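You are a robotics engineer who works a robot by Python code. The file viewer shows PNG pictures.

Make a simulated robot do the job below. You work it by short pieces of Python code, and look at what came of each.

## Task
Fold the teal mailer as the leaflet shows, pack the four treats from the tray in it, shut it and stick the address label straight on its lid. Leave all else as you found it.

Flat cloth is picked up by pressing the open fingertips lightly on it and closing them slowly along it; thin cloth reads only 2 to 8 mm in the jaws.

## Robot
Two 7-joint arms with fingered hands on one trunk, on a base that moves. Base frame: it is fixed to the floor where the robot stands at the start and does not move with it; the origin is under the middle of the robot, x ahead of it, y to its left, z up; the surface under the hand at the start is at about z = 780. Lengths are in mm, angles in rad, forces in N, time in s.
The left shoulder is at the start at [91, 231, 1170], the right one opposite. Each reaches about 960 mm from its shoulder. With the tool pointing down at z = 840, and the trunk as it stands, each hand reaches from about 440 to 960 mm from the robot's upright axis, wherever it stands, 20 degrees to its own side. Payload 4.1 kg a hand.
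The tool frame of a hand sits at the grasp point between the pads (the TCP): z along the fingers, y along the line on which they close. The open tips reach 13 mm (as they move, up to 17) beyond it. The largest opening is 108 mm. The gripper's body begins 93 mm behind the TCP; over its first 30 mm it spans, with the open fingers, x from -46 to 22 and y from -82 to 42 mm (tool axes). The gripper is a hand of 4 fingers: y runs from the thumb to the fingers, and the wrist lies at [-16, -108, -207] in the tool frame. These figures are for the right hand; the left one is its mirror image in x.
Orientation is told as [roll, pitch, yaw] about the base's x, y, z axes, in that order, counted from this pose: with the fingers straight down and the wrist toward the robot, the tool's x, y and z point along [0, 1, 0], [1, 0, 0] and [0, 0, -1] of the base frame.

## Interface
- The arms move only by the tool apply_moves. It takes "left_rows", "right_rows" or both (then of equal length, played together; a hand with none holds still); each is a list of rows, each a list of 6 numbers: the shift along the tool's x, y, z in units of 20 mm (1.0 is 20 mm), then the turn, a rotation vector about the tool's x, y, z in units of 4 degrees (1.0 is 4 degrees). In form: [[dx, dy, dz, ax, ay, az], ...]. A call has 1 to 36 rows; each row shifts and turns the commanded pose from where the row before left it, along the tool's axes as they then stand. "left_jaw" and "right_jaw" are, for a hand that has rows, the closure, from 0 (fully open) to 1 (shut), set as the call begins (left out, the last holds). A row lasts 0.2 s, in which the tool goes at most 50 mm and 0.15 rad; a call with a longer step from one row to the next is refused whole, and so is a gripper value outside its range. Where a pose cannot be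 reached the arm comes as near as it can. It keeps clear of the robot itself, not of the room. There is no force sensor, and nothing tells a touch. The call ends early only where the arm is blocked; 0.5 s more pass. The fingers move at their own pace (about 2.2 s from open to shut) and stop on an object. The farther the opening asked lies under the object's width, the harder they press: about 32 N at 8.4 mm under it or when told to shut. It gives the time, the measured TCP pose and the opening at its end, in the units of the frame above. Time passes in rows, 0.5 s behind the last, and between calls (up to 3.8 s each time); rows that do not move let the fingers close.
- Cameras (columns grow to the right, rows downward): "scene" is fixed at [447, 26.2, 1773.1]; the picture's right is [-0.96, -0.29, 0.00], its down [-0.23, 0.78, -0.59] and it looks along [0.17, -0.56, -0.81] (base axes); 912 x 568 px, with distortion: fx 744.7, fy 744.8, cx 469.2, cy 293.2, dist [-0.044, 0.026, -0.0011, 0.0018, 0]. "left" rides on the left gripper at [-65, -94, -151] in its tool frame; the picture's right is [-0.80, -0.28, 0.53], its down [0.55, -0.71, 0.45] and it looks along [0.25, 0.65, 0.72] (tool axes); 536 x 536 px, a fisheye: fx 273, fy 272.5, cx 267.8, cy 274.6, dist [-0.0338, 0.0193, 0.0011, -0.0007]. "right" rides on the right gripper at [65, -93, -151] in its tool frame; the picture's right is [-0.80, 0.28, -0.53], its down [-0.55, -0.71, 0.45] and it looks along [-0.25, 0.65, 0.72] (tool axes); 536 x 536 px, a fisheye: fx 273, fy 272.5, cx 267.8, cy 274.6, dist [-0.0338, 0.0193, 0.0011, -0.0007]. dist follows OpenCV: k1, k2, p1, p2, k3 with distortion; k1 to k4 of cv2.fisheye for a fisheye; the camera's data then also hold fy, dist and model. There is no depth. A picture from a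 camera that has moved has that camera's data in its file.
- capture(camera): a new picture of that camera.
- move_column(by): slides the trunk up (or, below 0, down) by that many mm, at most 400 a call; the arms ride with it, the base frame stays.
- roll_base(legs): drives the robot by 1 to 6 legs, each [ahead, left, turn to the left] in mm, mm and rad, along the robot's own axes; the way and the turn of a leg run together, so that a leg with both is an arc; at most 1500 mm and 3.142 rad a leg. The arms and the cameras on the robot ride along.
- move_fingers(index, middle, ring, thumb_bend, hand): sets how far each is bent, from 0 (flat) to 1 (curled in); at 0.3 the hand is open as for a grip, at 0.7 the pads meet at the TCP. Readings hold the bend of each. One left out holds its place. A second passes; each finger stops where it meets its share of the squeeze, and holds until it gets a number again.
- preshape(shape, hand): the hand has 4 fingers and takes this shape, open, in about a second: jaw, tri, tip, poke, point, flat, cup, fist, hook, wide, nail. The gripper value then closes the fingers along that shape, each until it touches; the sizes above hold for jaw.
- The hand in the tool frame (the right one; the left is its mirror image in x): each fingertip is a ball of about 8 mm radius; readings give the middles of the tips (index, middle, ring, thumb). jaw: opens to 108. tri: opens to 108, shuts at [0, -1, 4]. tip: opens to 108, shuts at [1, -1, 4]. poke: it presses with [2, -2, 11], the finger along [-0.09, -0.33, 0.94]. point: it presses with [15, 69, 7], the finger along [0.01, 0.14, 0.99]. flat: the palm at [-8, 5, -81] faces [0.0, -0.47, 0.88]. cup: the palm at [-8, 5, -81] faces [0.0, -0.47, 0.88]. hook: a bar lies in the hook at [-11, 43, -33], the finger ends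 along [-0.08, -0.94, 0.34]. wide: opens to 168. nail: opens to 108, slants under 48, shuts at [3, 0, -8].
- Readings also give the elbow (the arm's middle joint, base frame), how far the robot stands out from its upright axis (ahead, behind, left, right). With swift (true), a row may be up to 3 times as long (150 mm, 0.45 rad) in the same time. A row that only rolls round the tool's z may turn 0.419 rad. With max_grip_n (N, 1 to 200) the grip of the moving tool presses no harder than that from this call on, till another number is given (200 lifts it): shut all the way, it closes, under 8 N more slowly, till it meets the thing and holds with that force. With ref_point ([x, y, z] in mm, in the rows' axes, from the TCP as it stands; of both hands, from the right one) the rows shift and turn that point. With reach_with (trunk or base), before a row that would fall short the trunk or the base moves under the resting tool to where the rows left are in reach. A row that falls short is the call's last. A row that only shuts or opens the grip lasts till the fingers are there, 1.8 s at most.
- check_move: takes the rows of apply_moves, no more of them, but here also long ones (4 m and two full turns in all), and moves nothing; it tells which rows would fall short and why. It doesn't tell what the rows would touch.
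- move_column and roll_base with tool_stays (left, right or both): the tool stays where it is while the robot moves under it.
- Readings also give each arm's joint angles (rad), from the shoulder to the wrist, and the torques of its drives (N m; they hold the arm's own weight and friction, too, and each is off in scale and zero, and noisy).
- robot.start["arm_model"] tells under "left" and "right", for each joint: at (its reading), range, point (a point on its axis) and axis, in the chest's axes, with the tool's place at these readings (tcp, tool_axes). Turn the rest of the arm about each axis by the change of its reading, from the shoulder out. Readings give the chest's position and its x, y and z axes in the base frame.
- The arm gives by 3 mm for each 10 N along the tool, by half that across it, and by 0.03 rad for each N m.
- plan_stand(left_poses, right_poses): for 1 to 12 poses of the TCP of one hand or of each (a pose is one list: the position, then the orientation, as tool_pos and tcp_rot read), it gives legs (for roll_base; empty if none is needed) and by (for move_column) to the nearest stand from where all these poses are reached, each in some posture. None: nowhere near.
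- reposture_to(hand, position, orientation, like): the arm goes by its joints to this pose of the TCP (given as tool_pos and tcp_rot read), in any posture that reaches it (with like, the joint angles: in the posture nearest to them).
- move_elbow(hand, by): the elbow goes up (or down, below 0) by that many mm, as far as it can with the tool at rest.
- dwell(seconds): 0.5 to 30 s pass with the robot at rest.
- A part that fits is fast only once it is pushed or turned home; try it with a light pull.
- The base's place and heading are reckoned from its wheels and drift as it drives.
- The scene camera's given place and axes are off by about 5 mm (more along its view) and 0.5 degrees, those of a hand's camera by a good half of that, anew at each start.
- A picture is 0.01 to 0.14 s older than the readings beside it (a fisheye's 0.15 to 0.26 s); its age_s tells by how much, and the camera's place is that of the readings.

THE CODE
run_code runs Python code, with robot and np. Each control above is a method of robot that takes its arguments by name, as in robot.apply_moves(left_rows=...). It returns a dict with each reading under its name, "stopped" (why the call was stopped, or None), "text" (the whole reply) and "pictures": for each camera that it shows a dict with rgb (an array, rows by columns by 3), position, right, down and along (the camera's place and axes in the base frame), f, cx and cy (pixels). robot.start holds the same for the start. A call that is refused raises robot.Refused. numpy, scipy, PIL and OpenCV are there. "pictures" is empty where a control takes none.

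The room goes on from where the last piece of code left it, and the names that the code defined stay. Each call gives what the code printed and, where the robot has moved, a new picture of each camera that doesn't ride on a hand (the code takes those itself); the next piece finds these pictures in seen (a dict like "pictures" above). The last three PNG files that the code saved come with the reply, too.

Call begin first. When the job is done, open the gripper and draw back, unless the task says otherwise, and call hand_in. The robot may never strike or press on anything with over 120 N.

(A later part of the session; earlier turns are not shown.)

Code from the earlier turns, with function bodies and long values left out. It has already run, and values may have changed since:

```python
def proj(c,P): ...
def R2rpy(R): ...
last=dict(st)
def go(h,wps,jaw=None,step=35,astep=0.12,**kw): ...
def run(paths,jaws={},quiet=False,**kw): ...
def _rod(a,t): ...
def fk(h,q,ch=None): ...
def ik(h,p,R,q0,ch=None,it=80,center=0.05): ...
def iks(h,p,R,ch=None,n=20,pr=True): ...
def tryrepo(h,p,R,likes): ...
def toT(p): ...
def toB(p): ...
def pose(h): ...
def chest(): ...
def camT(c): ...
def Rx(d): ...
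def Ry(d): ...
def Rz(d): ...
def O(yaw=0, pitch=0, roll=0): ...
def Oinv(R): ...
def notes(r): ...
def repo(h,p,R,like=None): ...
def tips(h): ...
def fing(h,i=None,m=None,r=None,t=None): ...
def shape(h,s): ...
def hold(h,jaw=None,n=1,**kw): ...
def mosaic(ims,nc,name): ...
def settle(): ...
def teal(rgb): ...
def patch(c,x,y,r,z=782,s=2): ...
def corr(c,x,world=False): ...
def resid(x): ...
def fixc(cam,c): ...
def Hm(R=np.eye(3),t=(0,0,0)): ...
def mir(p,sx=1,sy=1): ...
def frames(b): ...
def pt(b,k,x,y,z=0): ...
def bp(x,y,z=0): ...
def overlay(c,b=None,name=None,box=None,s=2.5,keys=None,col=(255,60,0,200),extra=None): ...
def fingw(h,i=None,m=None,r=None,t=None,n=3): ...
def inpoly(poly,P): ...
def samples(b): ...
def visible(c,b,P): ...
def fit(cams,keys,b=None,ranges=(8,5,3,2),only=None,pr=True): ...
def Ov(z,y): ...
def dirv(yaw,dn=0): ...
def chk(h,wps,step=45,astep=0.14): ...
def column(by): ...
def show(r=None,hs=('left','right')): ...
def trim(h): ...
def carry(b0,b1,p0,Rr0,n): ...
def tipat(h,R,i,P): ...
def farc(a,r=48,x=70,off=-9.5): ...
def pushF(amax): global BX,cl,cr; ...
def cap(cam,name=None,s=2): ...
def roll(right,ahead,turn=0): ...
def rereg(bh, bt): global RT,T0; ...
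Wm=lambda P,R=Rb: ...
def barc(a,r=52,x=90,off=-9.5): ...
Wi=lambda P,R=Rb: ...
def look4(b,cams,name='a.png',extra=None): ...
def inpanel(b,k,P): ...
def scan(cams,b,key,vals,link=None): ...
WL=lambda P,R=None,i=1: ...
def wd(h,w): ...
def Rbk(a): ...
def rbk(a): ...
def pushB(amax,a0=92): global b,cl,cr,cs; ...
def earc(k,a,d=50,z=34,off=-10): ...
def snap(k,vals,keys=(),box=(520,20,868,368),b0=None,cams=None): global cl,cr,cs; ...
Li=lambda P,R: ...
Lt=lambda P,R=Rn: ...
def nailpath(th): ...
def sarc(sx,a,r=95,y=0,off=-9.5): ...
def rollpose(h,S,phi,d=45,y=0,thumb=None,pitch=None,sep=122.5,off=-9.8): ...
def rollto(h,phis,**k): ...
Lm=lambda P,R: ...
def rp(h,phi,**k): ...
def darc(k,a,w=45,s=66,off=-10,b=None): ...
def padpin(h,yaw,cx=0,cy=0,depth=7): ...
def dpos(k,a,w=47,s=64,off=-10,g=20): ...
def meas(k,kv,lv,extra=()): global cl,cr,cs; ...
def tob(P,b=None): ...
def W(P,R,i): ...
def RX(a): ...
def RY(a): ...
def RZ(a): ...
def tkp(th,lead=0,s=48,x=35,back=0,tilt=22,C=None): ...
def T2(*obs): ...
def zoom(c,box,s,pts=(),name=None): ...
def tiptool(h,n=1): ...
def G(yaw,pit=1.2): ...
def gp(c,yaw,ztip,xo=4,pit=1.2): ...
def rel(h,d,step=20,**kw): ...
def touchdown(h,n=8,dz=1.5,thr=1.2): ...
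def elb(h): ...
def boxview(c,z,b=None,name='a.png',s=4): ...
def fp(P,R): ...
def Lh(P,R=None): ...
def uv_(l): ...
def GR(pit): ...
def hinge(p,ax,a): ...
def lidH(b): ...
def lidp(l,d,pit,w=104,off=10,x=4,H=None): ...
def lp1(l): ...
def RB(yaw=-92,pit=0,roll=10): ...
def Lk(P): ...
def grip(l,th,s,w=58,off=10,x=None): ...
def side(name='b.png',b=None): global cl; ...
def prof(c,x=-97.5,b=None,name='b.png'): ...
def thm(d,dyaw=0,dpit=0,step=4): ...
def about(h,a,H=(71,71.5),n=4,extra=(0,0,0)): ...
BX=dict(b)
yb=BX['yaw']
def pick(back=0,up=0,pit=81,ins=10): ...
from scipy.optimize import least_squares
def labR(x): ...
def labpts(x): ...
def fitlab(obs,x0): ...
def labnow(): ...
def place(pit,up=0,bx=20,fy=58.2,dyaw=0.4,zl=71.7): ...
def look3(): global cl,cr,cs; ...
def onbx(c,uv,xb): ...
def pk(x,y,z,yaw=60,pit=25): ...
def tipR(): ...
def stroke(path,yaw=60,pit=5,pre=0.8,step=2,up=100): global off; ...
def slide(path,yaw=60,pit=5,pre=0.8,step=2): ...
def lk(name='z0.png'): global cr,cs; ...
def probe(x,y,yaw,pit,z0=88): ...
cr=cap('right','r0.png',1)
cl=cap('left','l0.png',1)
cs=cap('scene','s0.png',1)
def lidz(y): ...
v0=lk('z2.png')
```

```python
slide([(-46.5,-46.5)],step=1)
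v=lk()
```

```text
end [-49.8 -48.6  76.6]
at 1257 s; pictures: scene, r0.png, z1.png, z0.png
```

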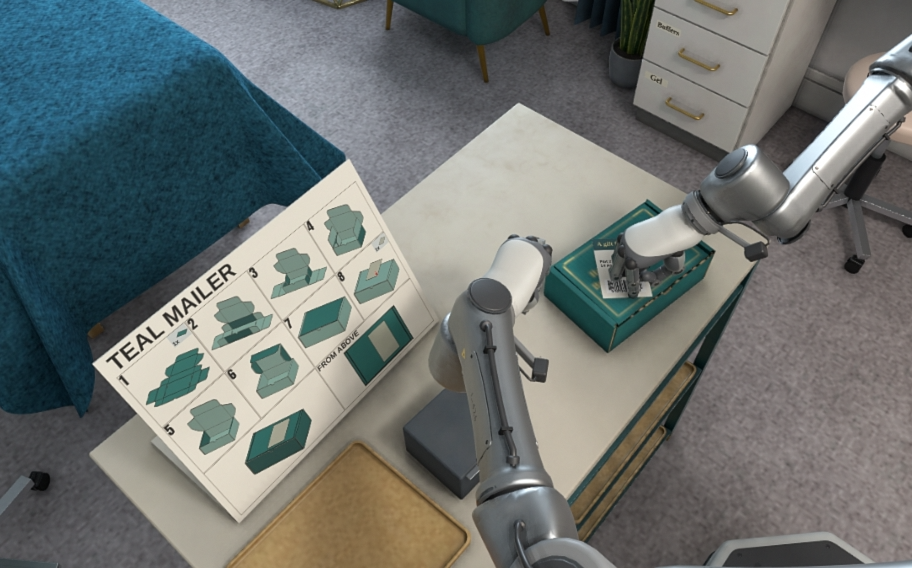

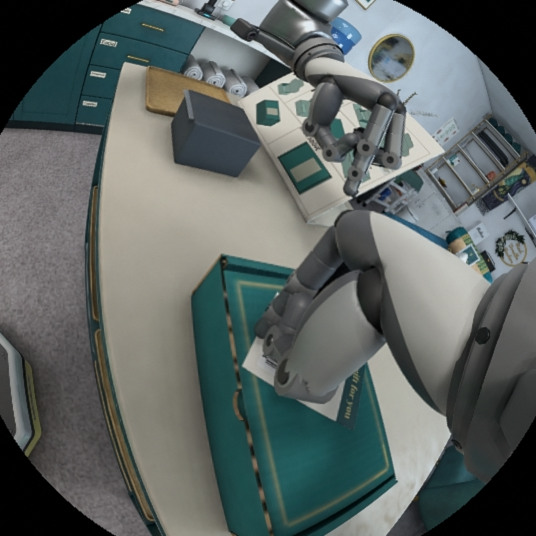

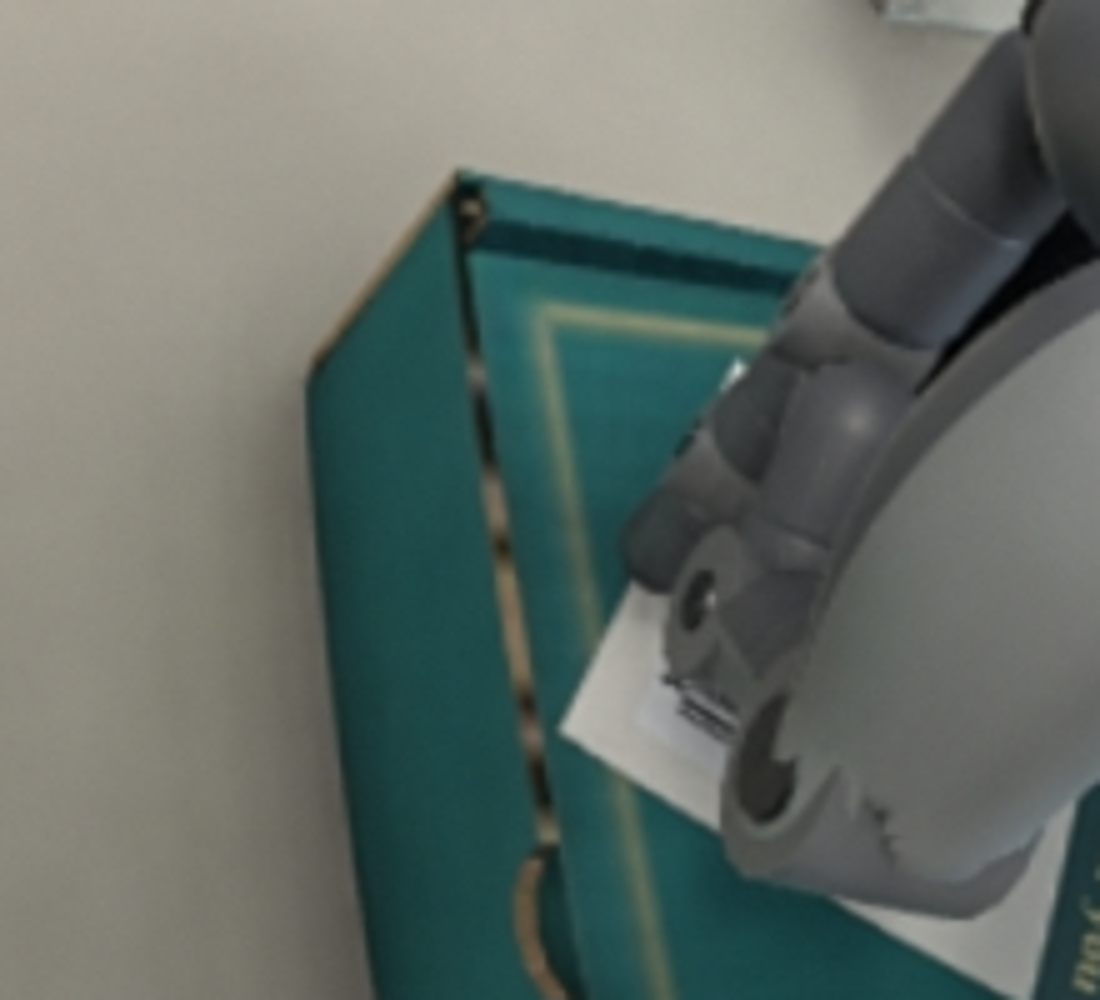

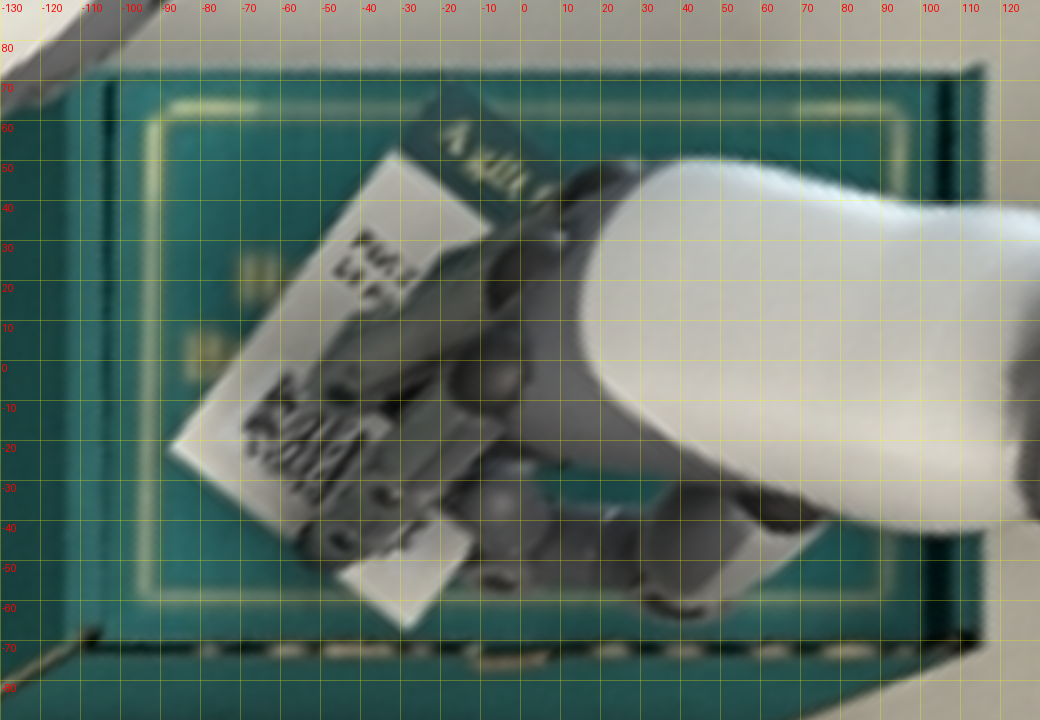

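```python
cl=cap('left','l0.png',1); zoom(cl,(360,240,460,330),10,[tips('right')[0]],'z2.png')
print(tiptool('right')[0], tob(tips('right')[0],BX), last['right_joint torques'])
slide([(-54,-55)],step=2,pre=0)
t=tipR()
go('right',[pk(t[0],t[1],105,60,5),pk(40,-20,125,60,5)],step=10,quiet=True)
v=lk()
a=np.asarray(v0).astype(float); c=np.asarray(v).astype(float)
from PIL import Image
Image.fromarray(np.clip(128+2*(c-a),0,255).astype(np.uint8)).save('d.png')
```

```text
[2.3 1.6 4.8] [-50.95590663 -47.11645142  74.69251305] [17.28, 9.51, 5.93, 0.95, -0.34, -0.73, -0.09]
end [-55.9 -56.6  76.5]
at 1261 s; pictures: scene, z1.png, z0.png, d.png
```

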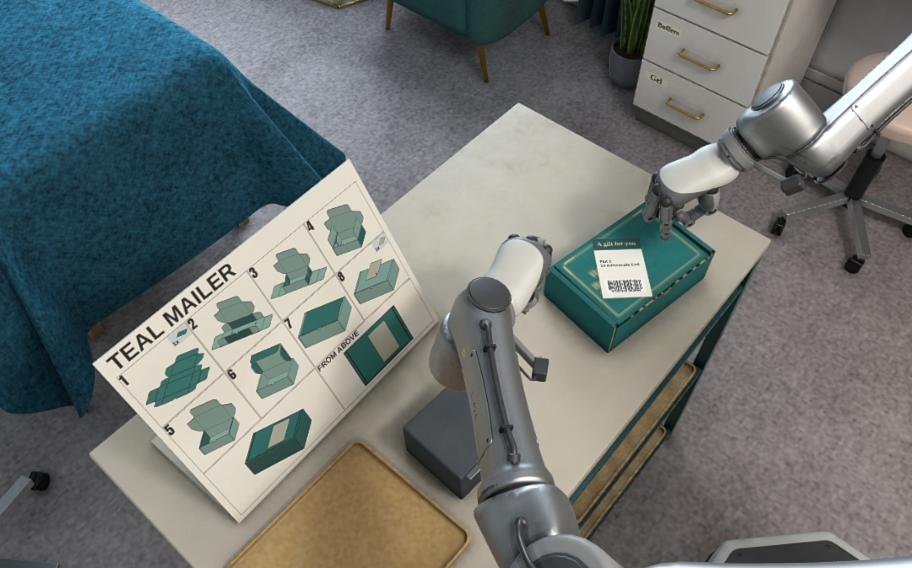

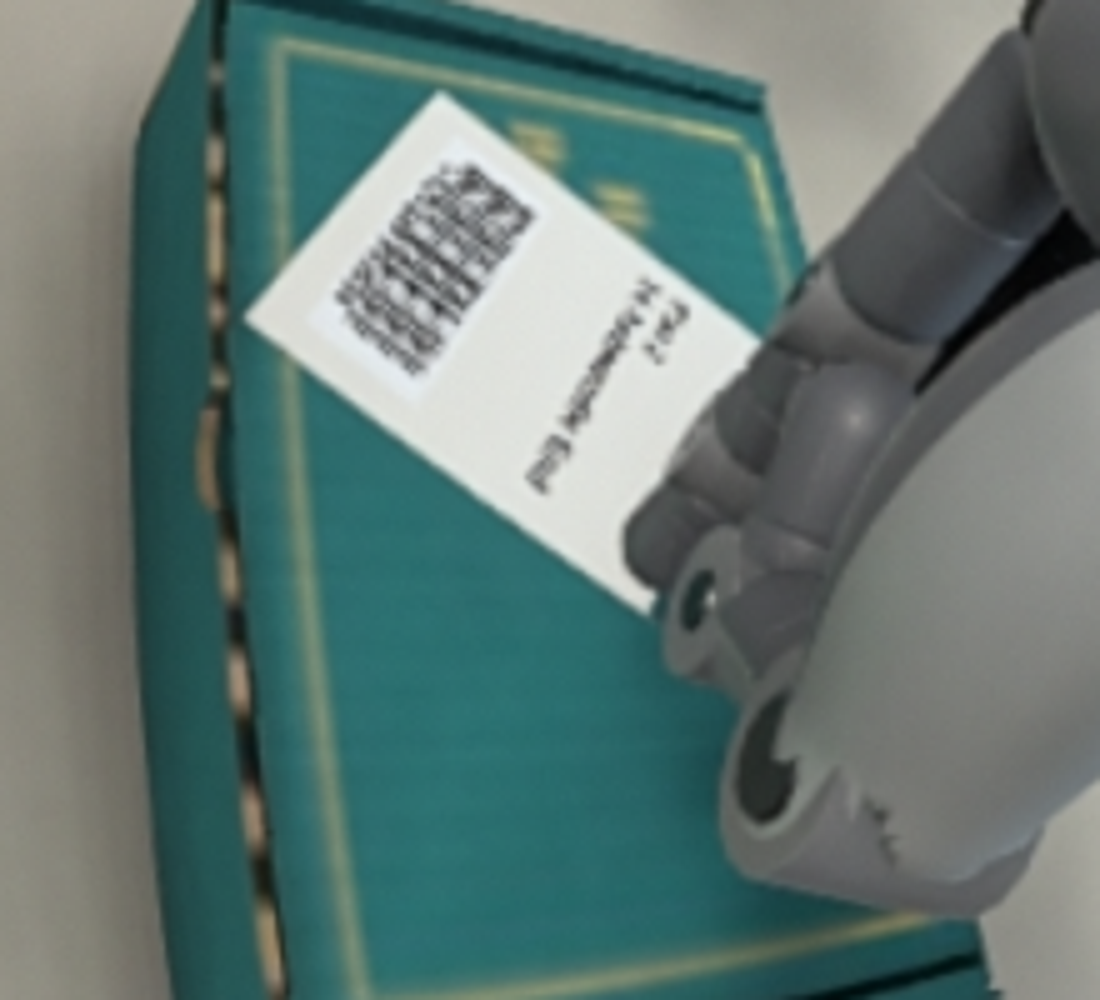

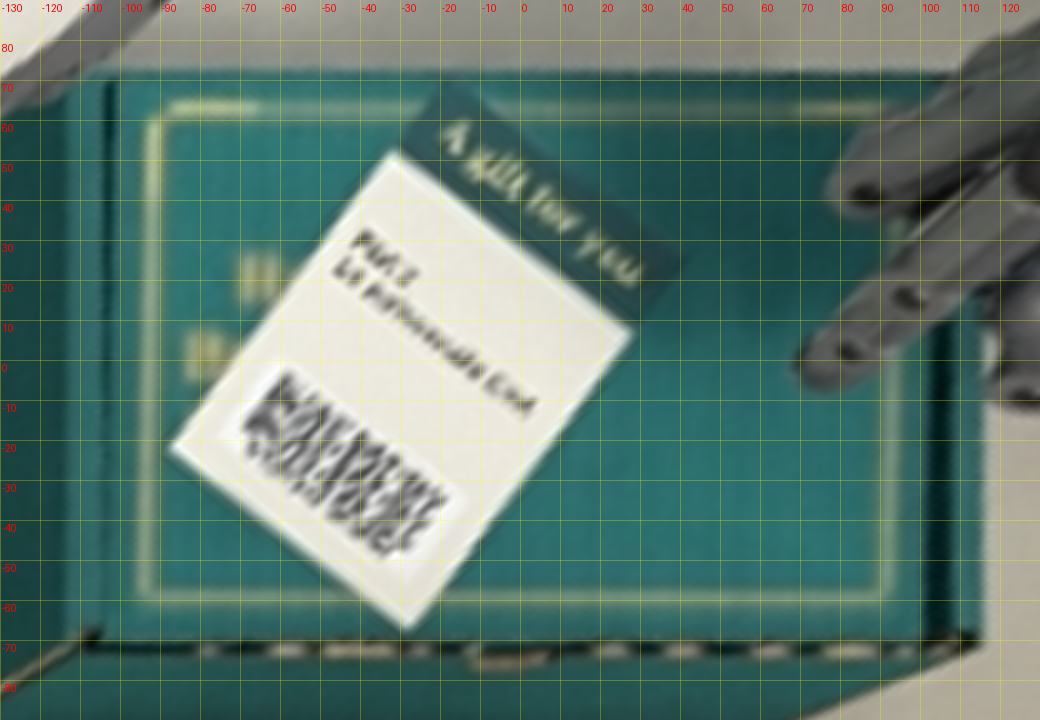

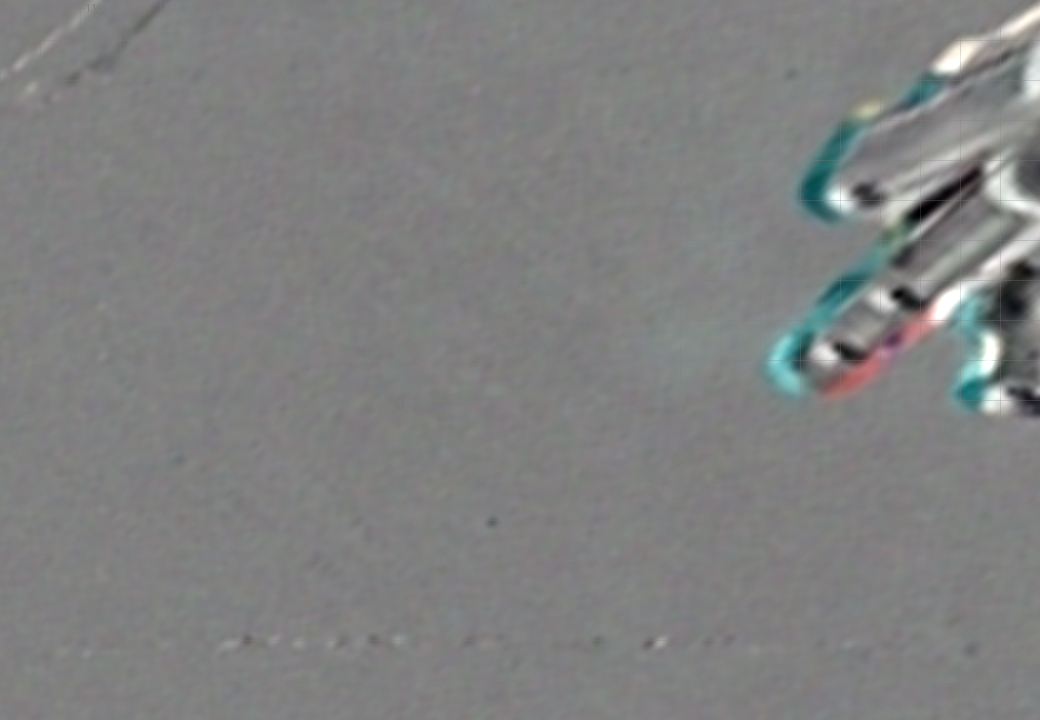

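```python
x,y=47,11
go('right',[pk(x,y,105,53,-12),pk(x,y,88,53,-12)],step=10,quiet=True)
ims=[]
def fz(): 
    c=cap('right','r0.png',1); return zoom(c,(245,305,285,350),10,[],'z1.png')
ims.append(fz())
for z in (82,80,78,76.5,75):
    go('right',[pk(x,y,z,53,-12)],step=2,quiet=True); t=tipR(); print(z,t.round(1),tiptool('right')[0],last['right_joint torques'])
    ims.append(fz())
mosaic(ims,3,'m.png')
cs=cap('scene','s0.png',1); v=boxview(cs,70,BX,'z0.png',4)
```

```text
82 [46.1  7.2 81.2] [1.9 1.2 4.1] [22.85, 7.44, 7.51, -0.66, -0.55, 0.41, 0.04]
80 [45.   9.4 80.7] [2.5 0.3 3.3] [21.4, 6.28, 6.74, -0.25, -0.41, 0.35, 0.03]
78 [43.6  7.3 78.5] [ 2.7 -1.7  1.7] [20.36, 6.34, 5.51, 0.14, -0.25, 0.26, 0.01]
76.5 [43.4  7.4 78.5] [ 2.7 -1.7  1.7] [19.43, 5.49, 4.42, 0.63, -0.15, 0.21, -0.07]
75 [43.2  7.5 78.4] [ 3.1 -3.   1.2] [16.77, 5.3, 3.66, 0.51, -0.16, 0.1, 0.0]
at 1266 s; pictures: scene, m.png, s0.png, z0.png
```

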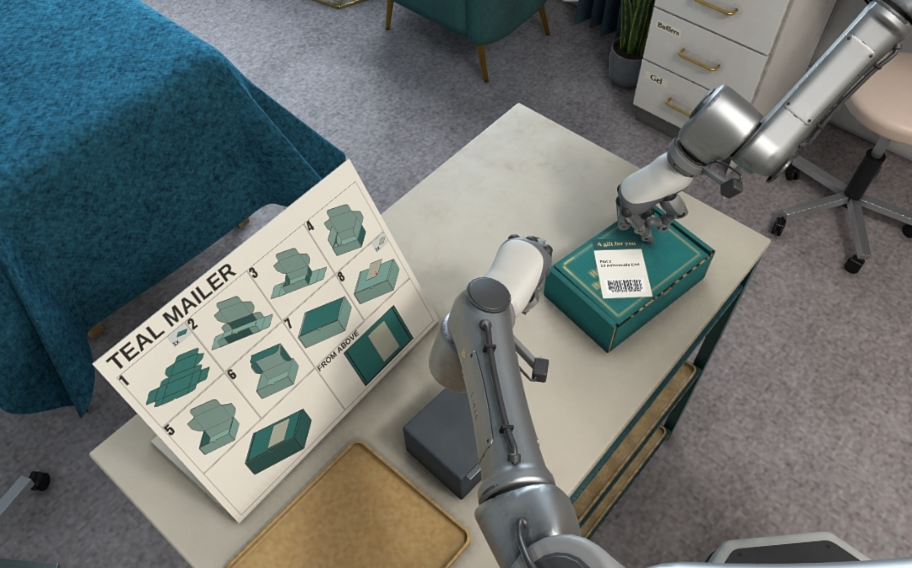

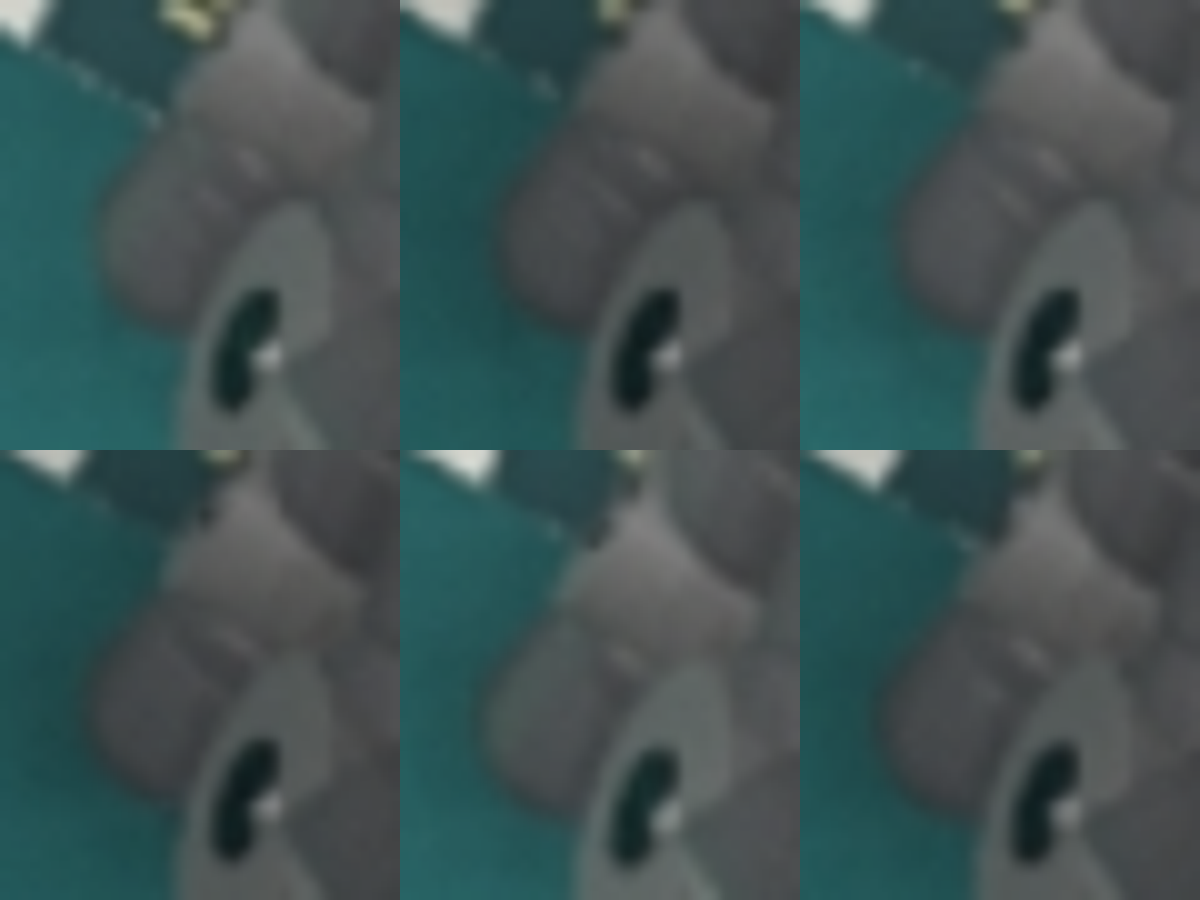

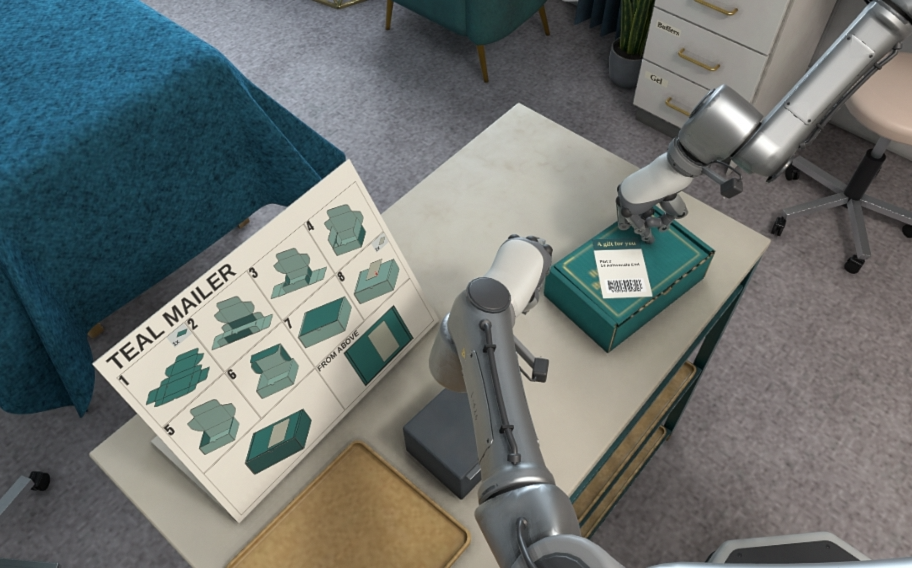

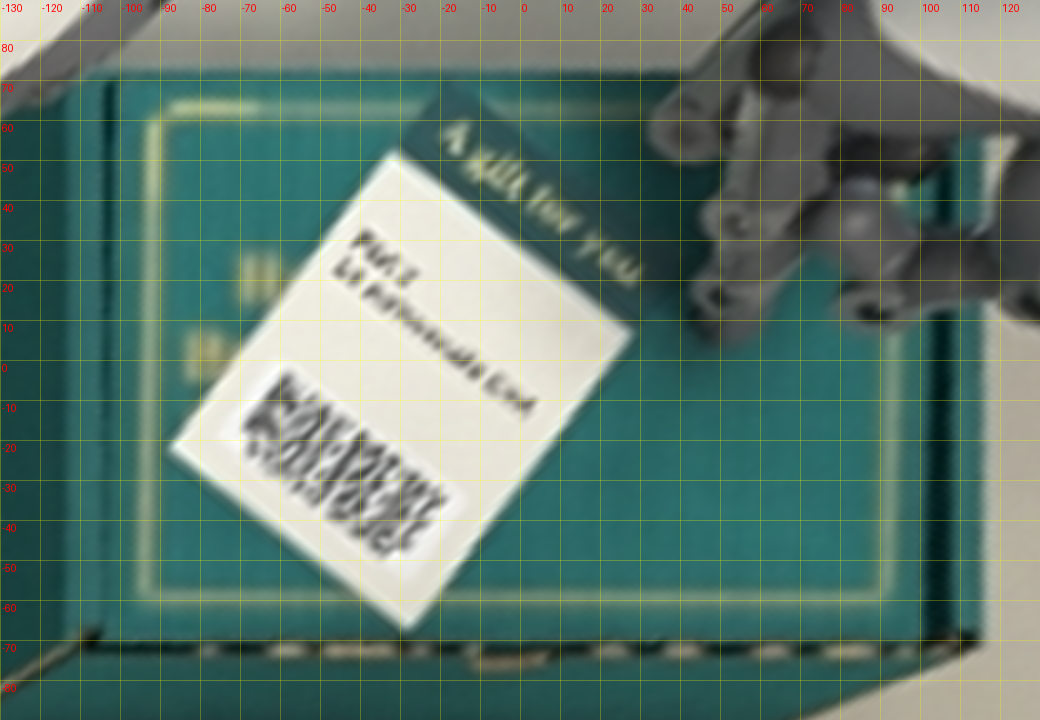

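```python
def whitefit(c):
    im=np.asarray(boxview(c,70,BX,'z0.png',4)).astype(float)
    return im
from scipy import ndimage as ndi
def labpose(c,x0):
    # fit the white part of the label (76 x ~93) by its edges, in the box frame
    img=np.asarray(c['rgb']).astype(float)[...,0]
    def pix(P): return np.array([proj(c,bp(p[0],p[1],70.3+0.03*p[1])) for p in P])
    x=np.array(x0,float)
    for it in range(3):
        Rm=RZ(x[2])[:2,:2]; A=[];B=[]
        for n,pts_ in (((-1,0),[(-38,y) for y in np.linspace(-52,30,12)]),((1,0),[(38,y) for y in np.linspace(-52,30,12)]),((0,-1),[(u,-57) for u in np.linspace(-33,33,10)]),((0,1),[(u,35.5) for u in np.linspace(-33,33,10)])):
            nn=Rm@np.array(n,float)
            for q in pts_:
                r=Rm@np.array(q); s=np.linspace(-5,5,21); uv=pix([x[:2]+r+nn*k for k in s])
                v=ndi.map_coordinates(img,[uv[:,1],uv[:,0]],order=1)
                if v[:3].mean()-v[-3:].mean()<45: continue
                m=(v[:4].max()+v[-3:].mean())/2; i=np.where(v>m)[0].max()
                if i>=20: continue
                d=s[i]+0.5*(v[i]-m)/(v[i]-v[i+1])
                A.append([nn[0],nn[1],np.radians(1)*(r[0]*nn[1]-r[1]*nn[0]),1]); B.append(d)
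        A=np.array(A);B=np.array(B)
        r=least_squares(lambda z:np.r_[A@z-B,0.5*(z[3]-0.0)],np.zeros(4),loss='soft_l1',f_scale=0.3); x+=r.x[:3]
    return x,len(B),np.median(np.abs(r.fun))
LP,n,e=labpose(cs,[-23,1,-37.4]); print(LP.round(2),n,e)
c0=np.array([47,11.])
for s in (5,8,10,12):
    q=c0+s*np.array([-0.76,0.65])
    go('right',[pk(q[0],q[1],76.0+0.02*s,53,-12)],step=1,quiet=True); t=tipR()
    cs=cap('scene','s0.png',1); lp,n,e=labpose(cs,LP)
    d=(t[:2]-lp[:2])@RZ(lp[2])[:2,0]-38
    print(s,t.round(1),'d',round(d,1),lp.round(2),n,round(e,2),last['right_joint torques'][0])
    if d<2.0: break
v=lk()
```

```text
[-23.53   0.97 -36.45] 44 0.2486890302936089
5 [40.4 11.1 78.5] d 7.4 [-23.54   0.98 -36.45] 44 0.24 20.84
8 [38.  12.4 78.6] d 4.7 [-23.56   1.01 -36.46] 44 0.25 20.42
10 [36.1 15.4 79. ] d 2.3 [-24.02   1.6  -36.33] 44 0.25 17.8
12 [35.4 15.4 78.9] d 1.7 [-24.03   1.61 -36.33] 44 0.25 18.82
at 1271 s; pictures: scene, r0.png, z1.png, z0.png
```

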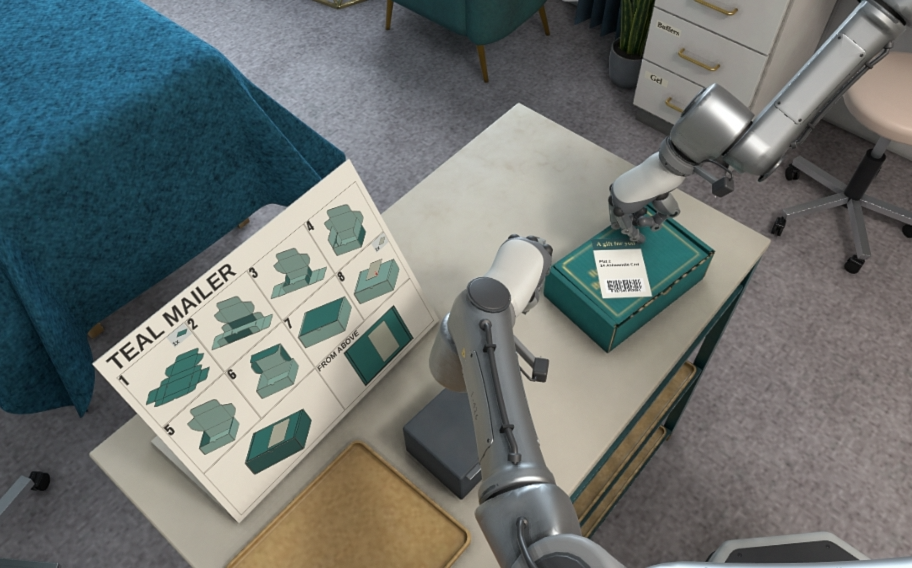

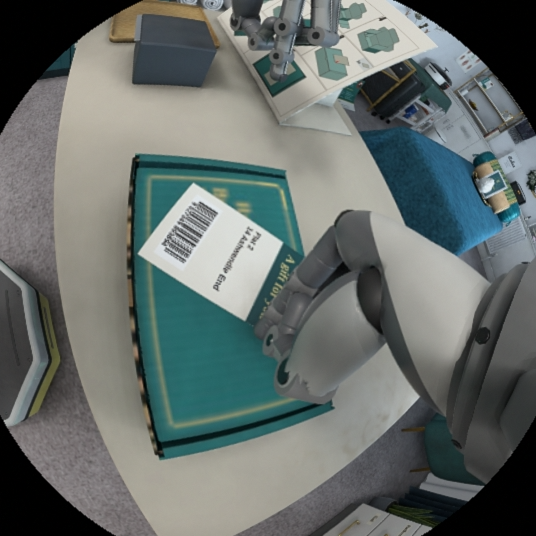

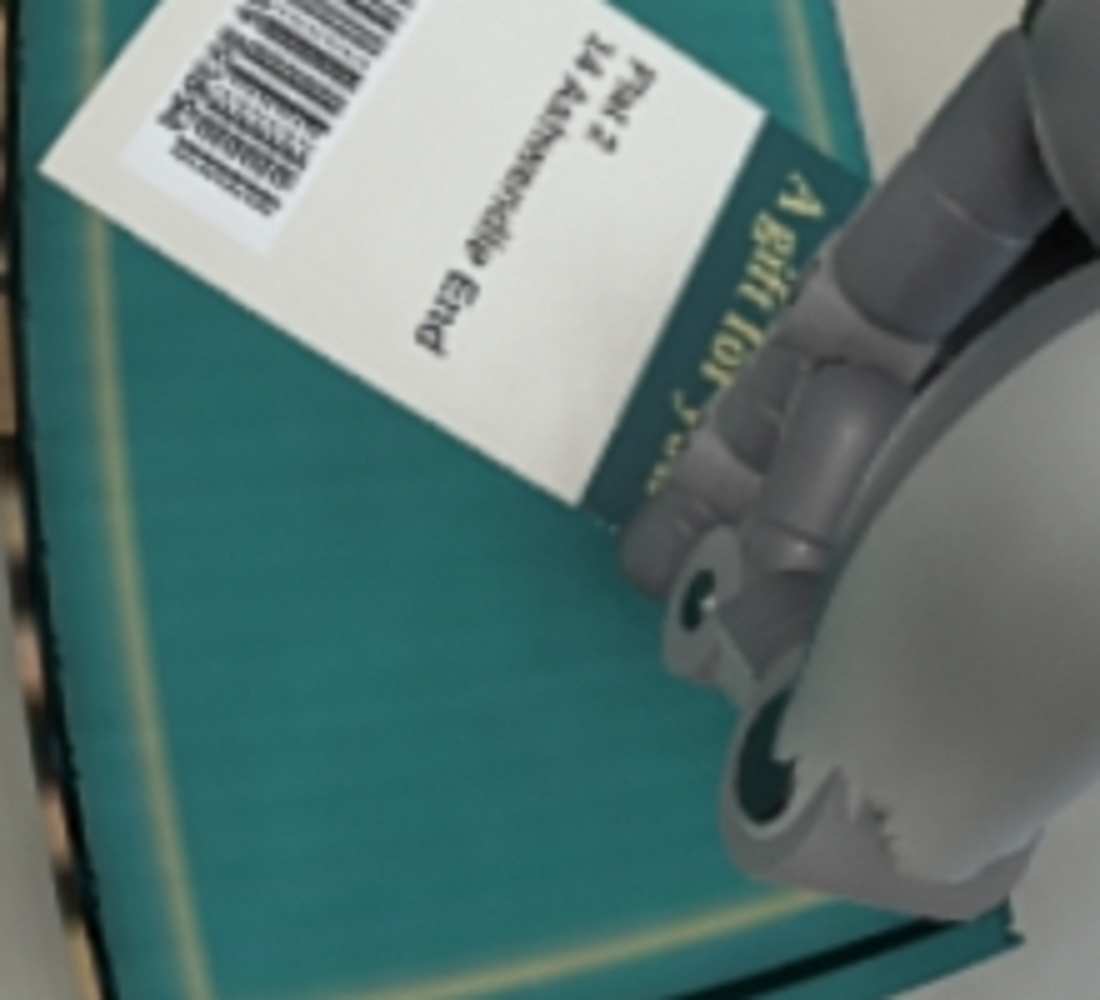

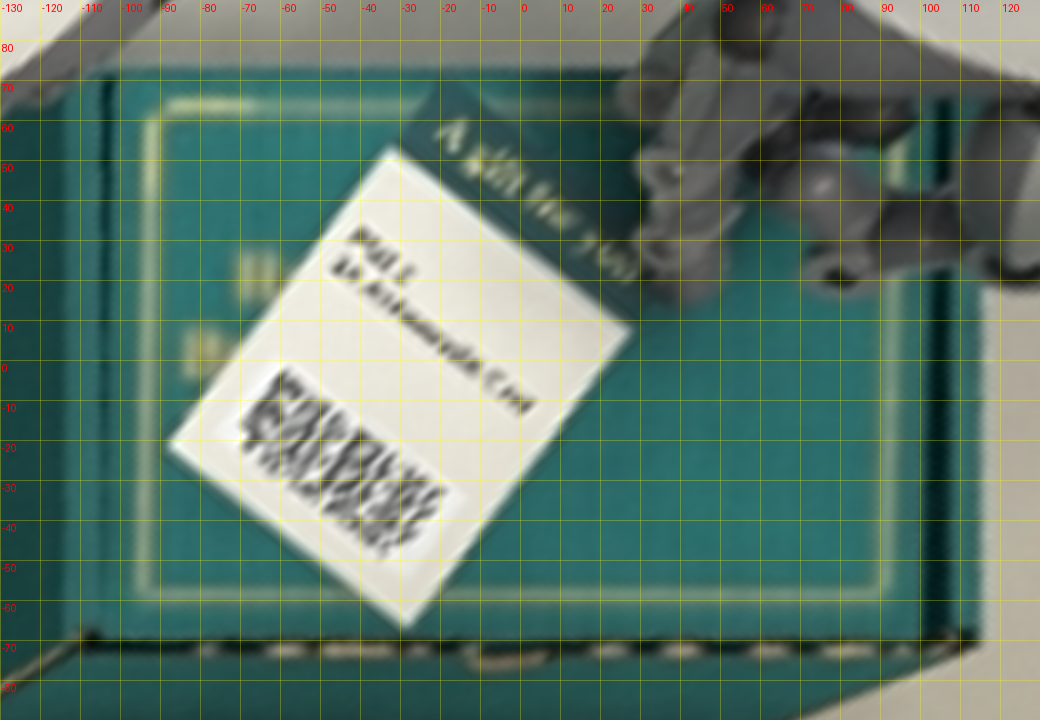

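```python
q=c0+2*np.array([-0.76,0.65])
go('right',[pk(q[0],q[1],80,53,-12),pk(q[0]+10,q[1],115,53,-5)],step=5,quiet=True)
shape('right','nail'); hold('right',0.7,5,max_grip_n=25)
print(tiptool('right').round(1).tolist())
r=robot.move_fingers(index=0.95,hand='right'); settle()
print(tiptool('right').round(1).tolist(), last['right_bend'])
TL=np.array([-3.0,0.0,2.7])
def pkl(x,y,z,yaw=-70,pit=25):
    R=O(yb+yaw,pit); return bp(x,y,z)-R@TL, R
def tipL():
    p,R=pose('left'); return tob(p+R@TL,BX)
chk('left',[pkl(-100,50,130),pkl(-70,50,110),pkl(-70,50,72)])
cl=cap('left','l0.png',1); zoom(cl,(310,160,450,290),7,[tips('right')[3]],'z2.png')
```

```text
[[0.8, 23.6, -8.8], [-10.0, -3.7, -50.6], [-27.0, -8.6, -60.7], [-0.1, -25.0, -9.3]]
[[3.7, -16.7, -43.9], [-10.4, -4.8, -50.0], [-27.0, -8.6, -60.7], [-1.3, -25.1, -9.6]] [0.91, 0.93, 0.95, 0.28]
4 every row is in reach
left fingertips at the last pose, as now bent (base frame): [[495.0, -717.0, 854.0], [514.0, -693.0, 902.0], [532.0, -690.0, 908.0], [497.0, -692.0, 896.0]]
at 1279 s; pictures: scene, l0.png, z2.png
```

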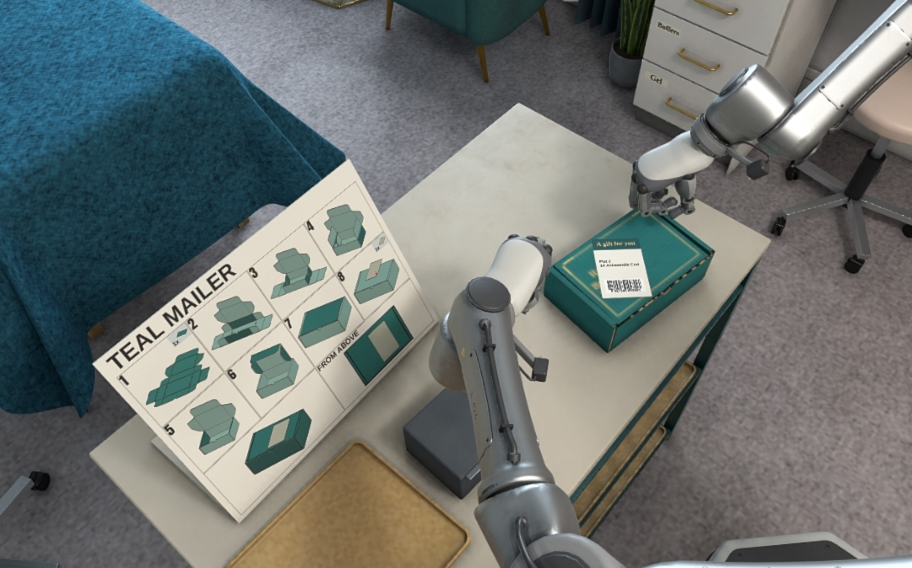

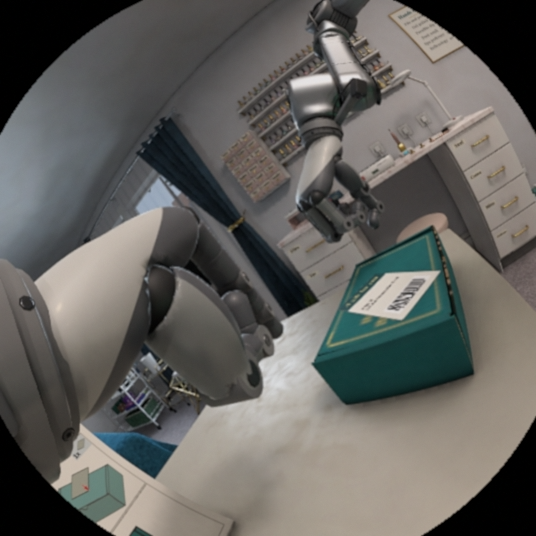

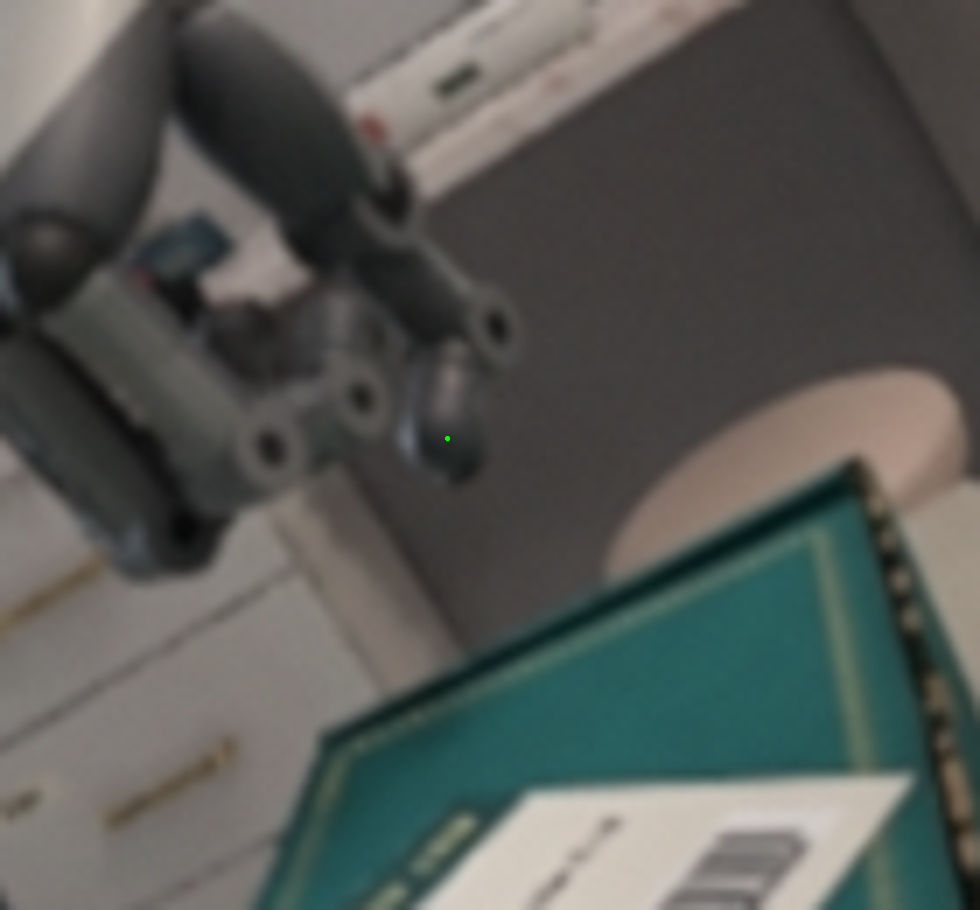

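```python
go('left',[pkl(-100,52,130),pkl(-72,52,100),pkl(-72,52,86)],step=12,quiet=True)
for z in (82,79,76,73):
    go('left',[pkl(-72,52,z)],step=2,quiet=True); print(z,tipL().round(1),last['left_joint torques'][:4])
TR=np.array([-0.7,-25.0,-9.4])
cs=cap('scene','s0.png',1); LP,n,e=labpose(cs,LP); print(LP.round(2),n)
def lab2b(u,v,lp=None):
    lp=LP if lp is None else lp
    return lp[:2]+RZ(lp[2])[:2,:2]@np.array([u,v],float)
q=lab2b(38+13,47)+np.array([2,2]); print(q)
probe(q[0],q[1],54,2,z0=84)
v=lk(); cl=cap('left','l0.png',1.8)
```

```text
82 [-71.3  54.5  83.3] [23.74, 6.9, 8.79, 2.74]
79 [-70.8  54.   80.8] [24.26, 6.08, 9.72, 2.58]
76 [-72.4  55.2  78. ] [22.29, 6.37, 8.09, 2.29]
73 [-72.2  55.3  77.5] [19.55, 6.59, 6.12, 0.29]
[-24.01   1.62 -36.32] 44
[46.91636841 11.29035766]
84 [45.   6.4 84.1]; 82 [47.   8.  82.1]; 80 [45.7  7.4 79.5]; 78 [45.7  7.5 79.1]; 76 [45.6  7.3 79.9];
at 1291 s; pictures: scene, z1.png, z0.png, l0.png
```

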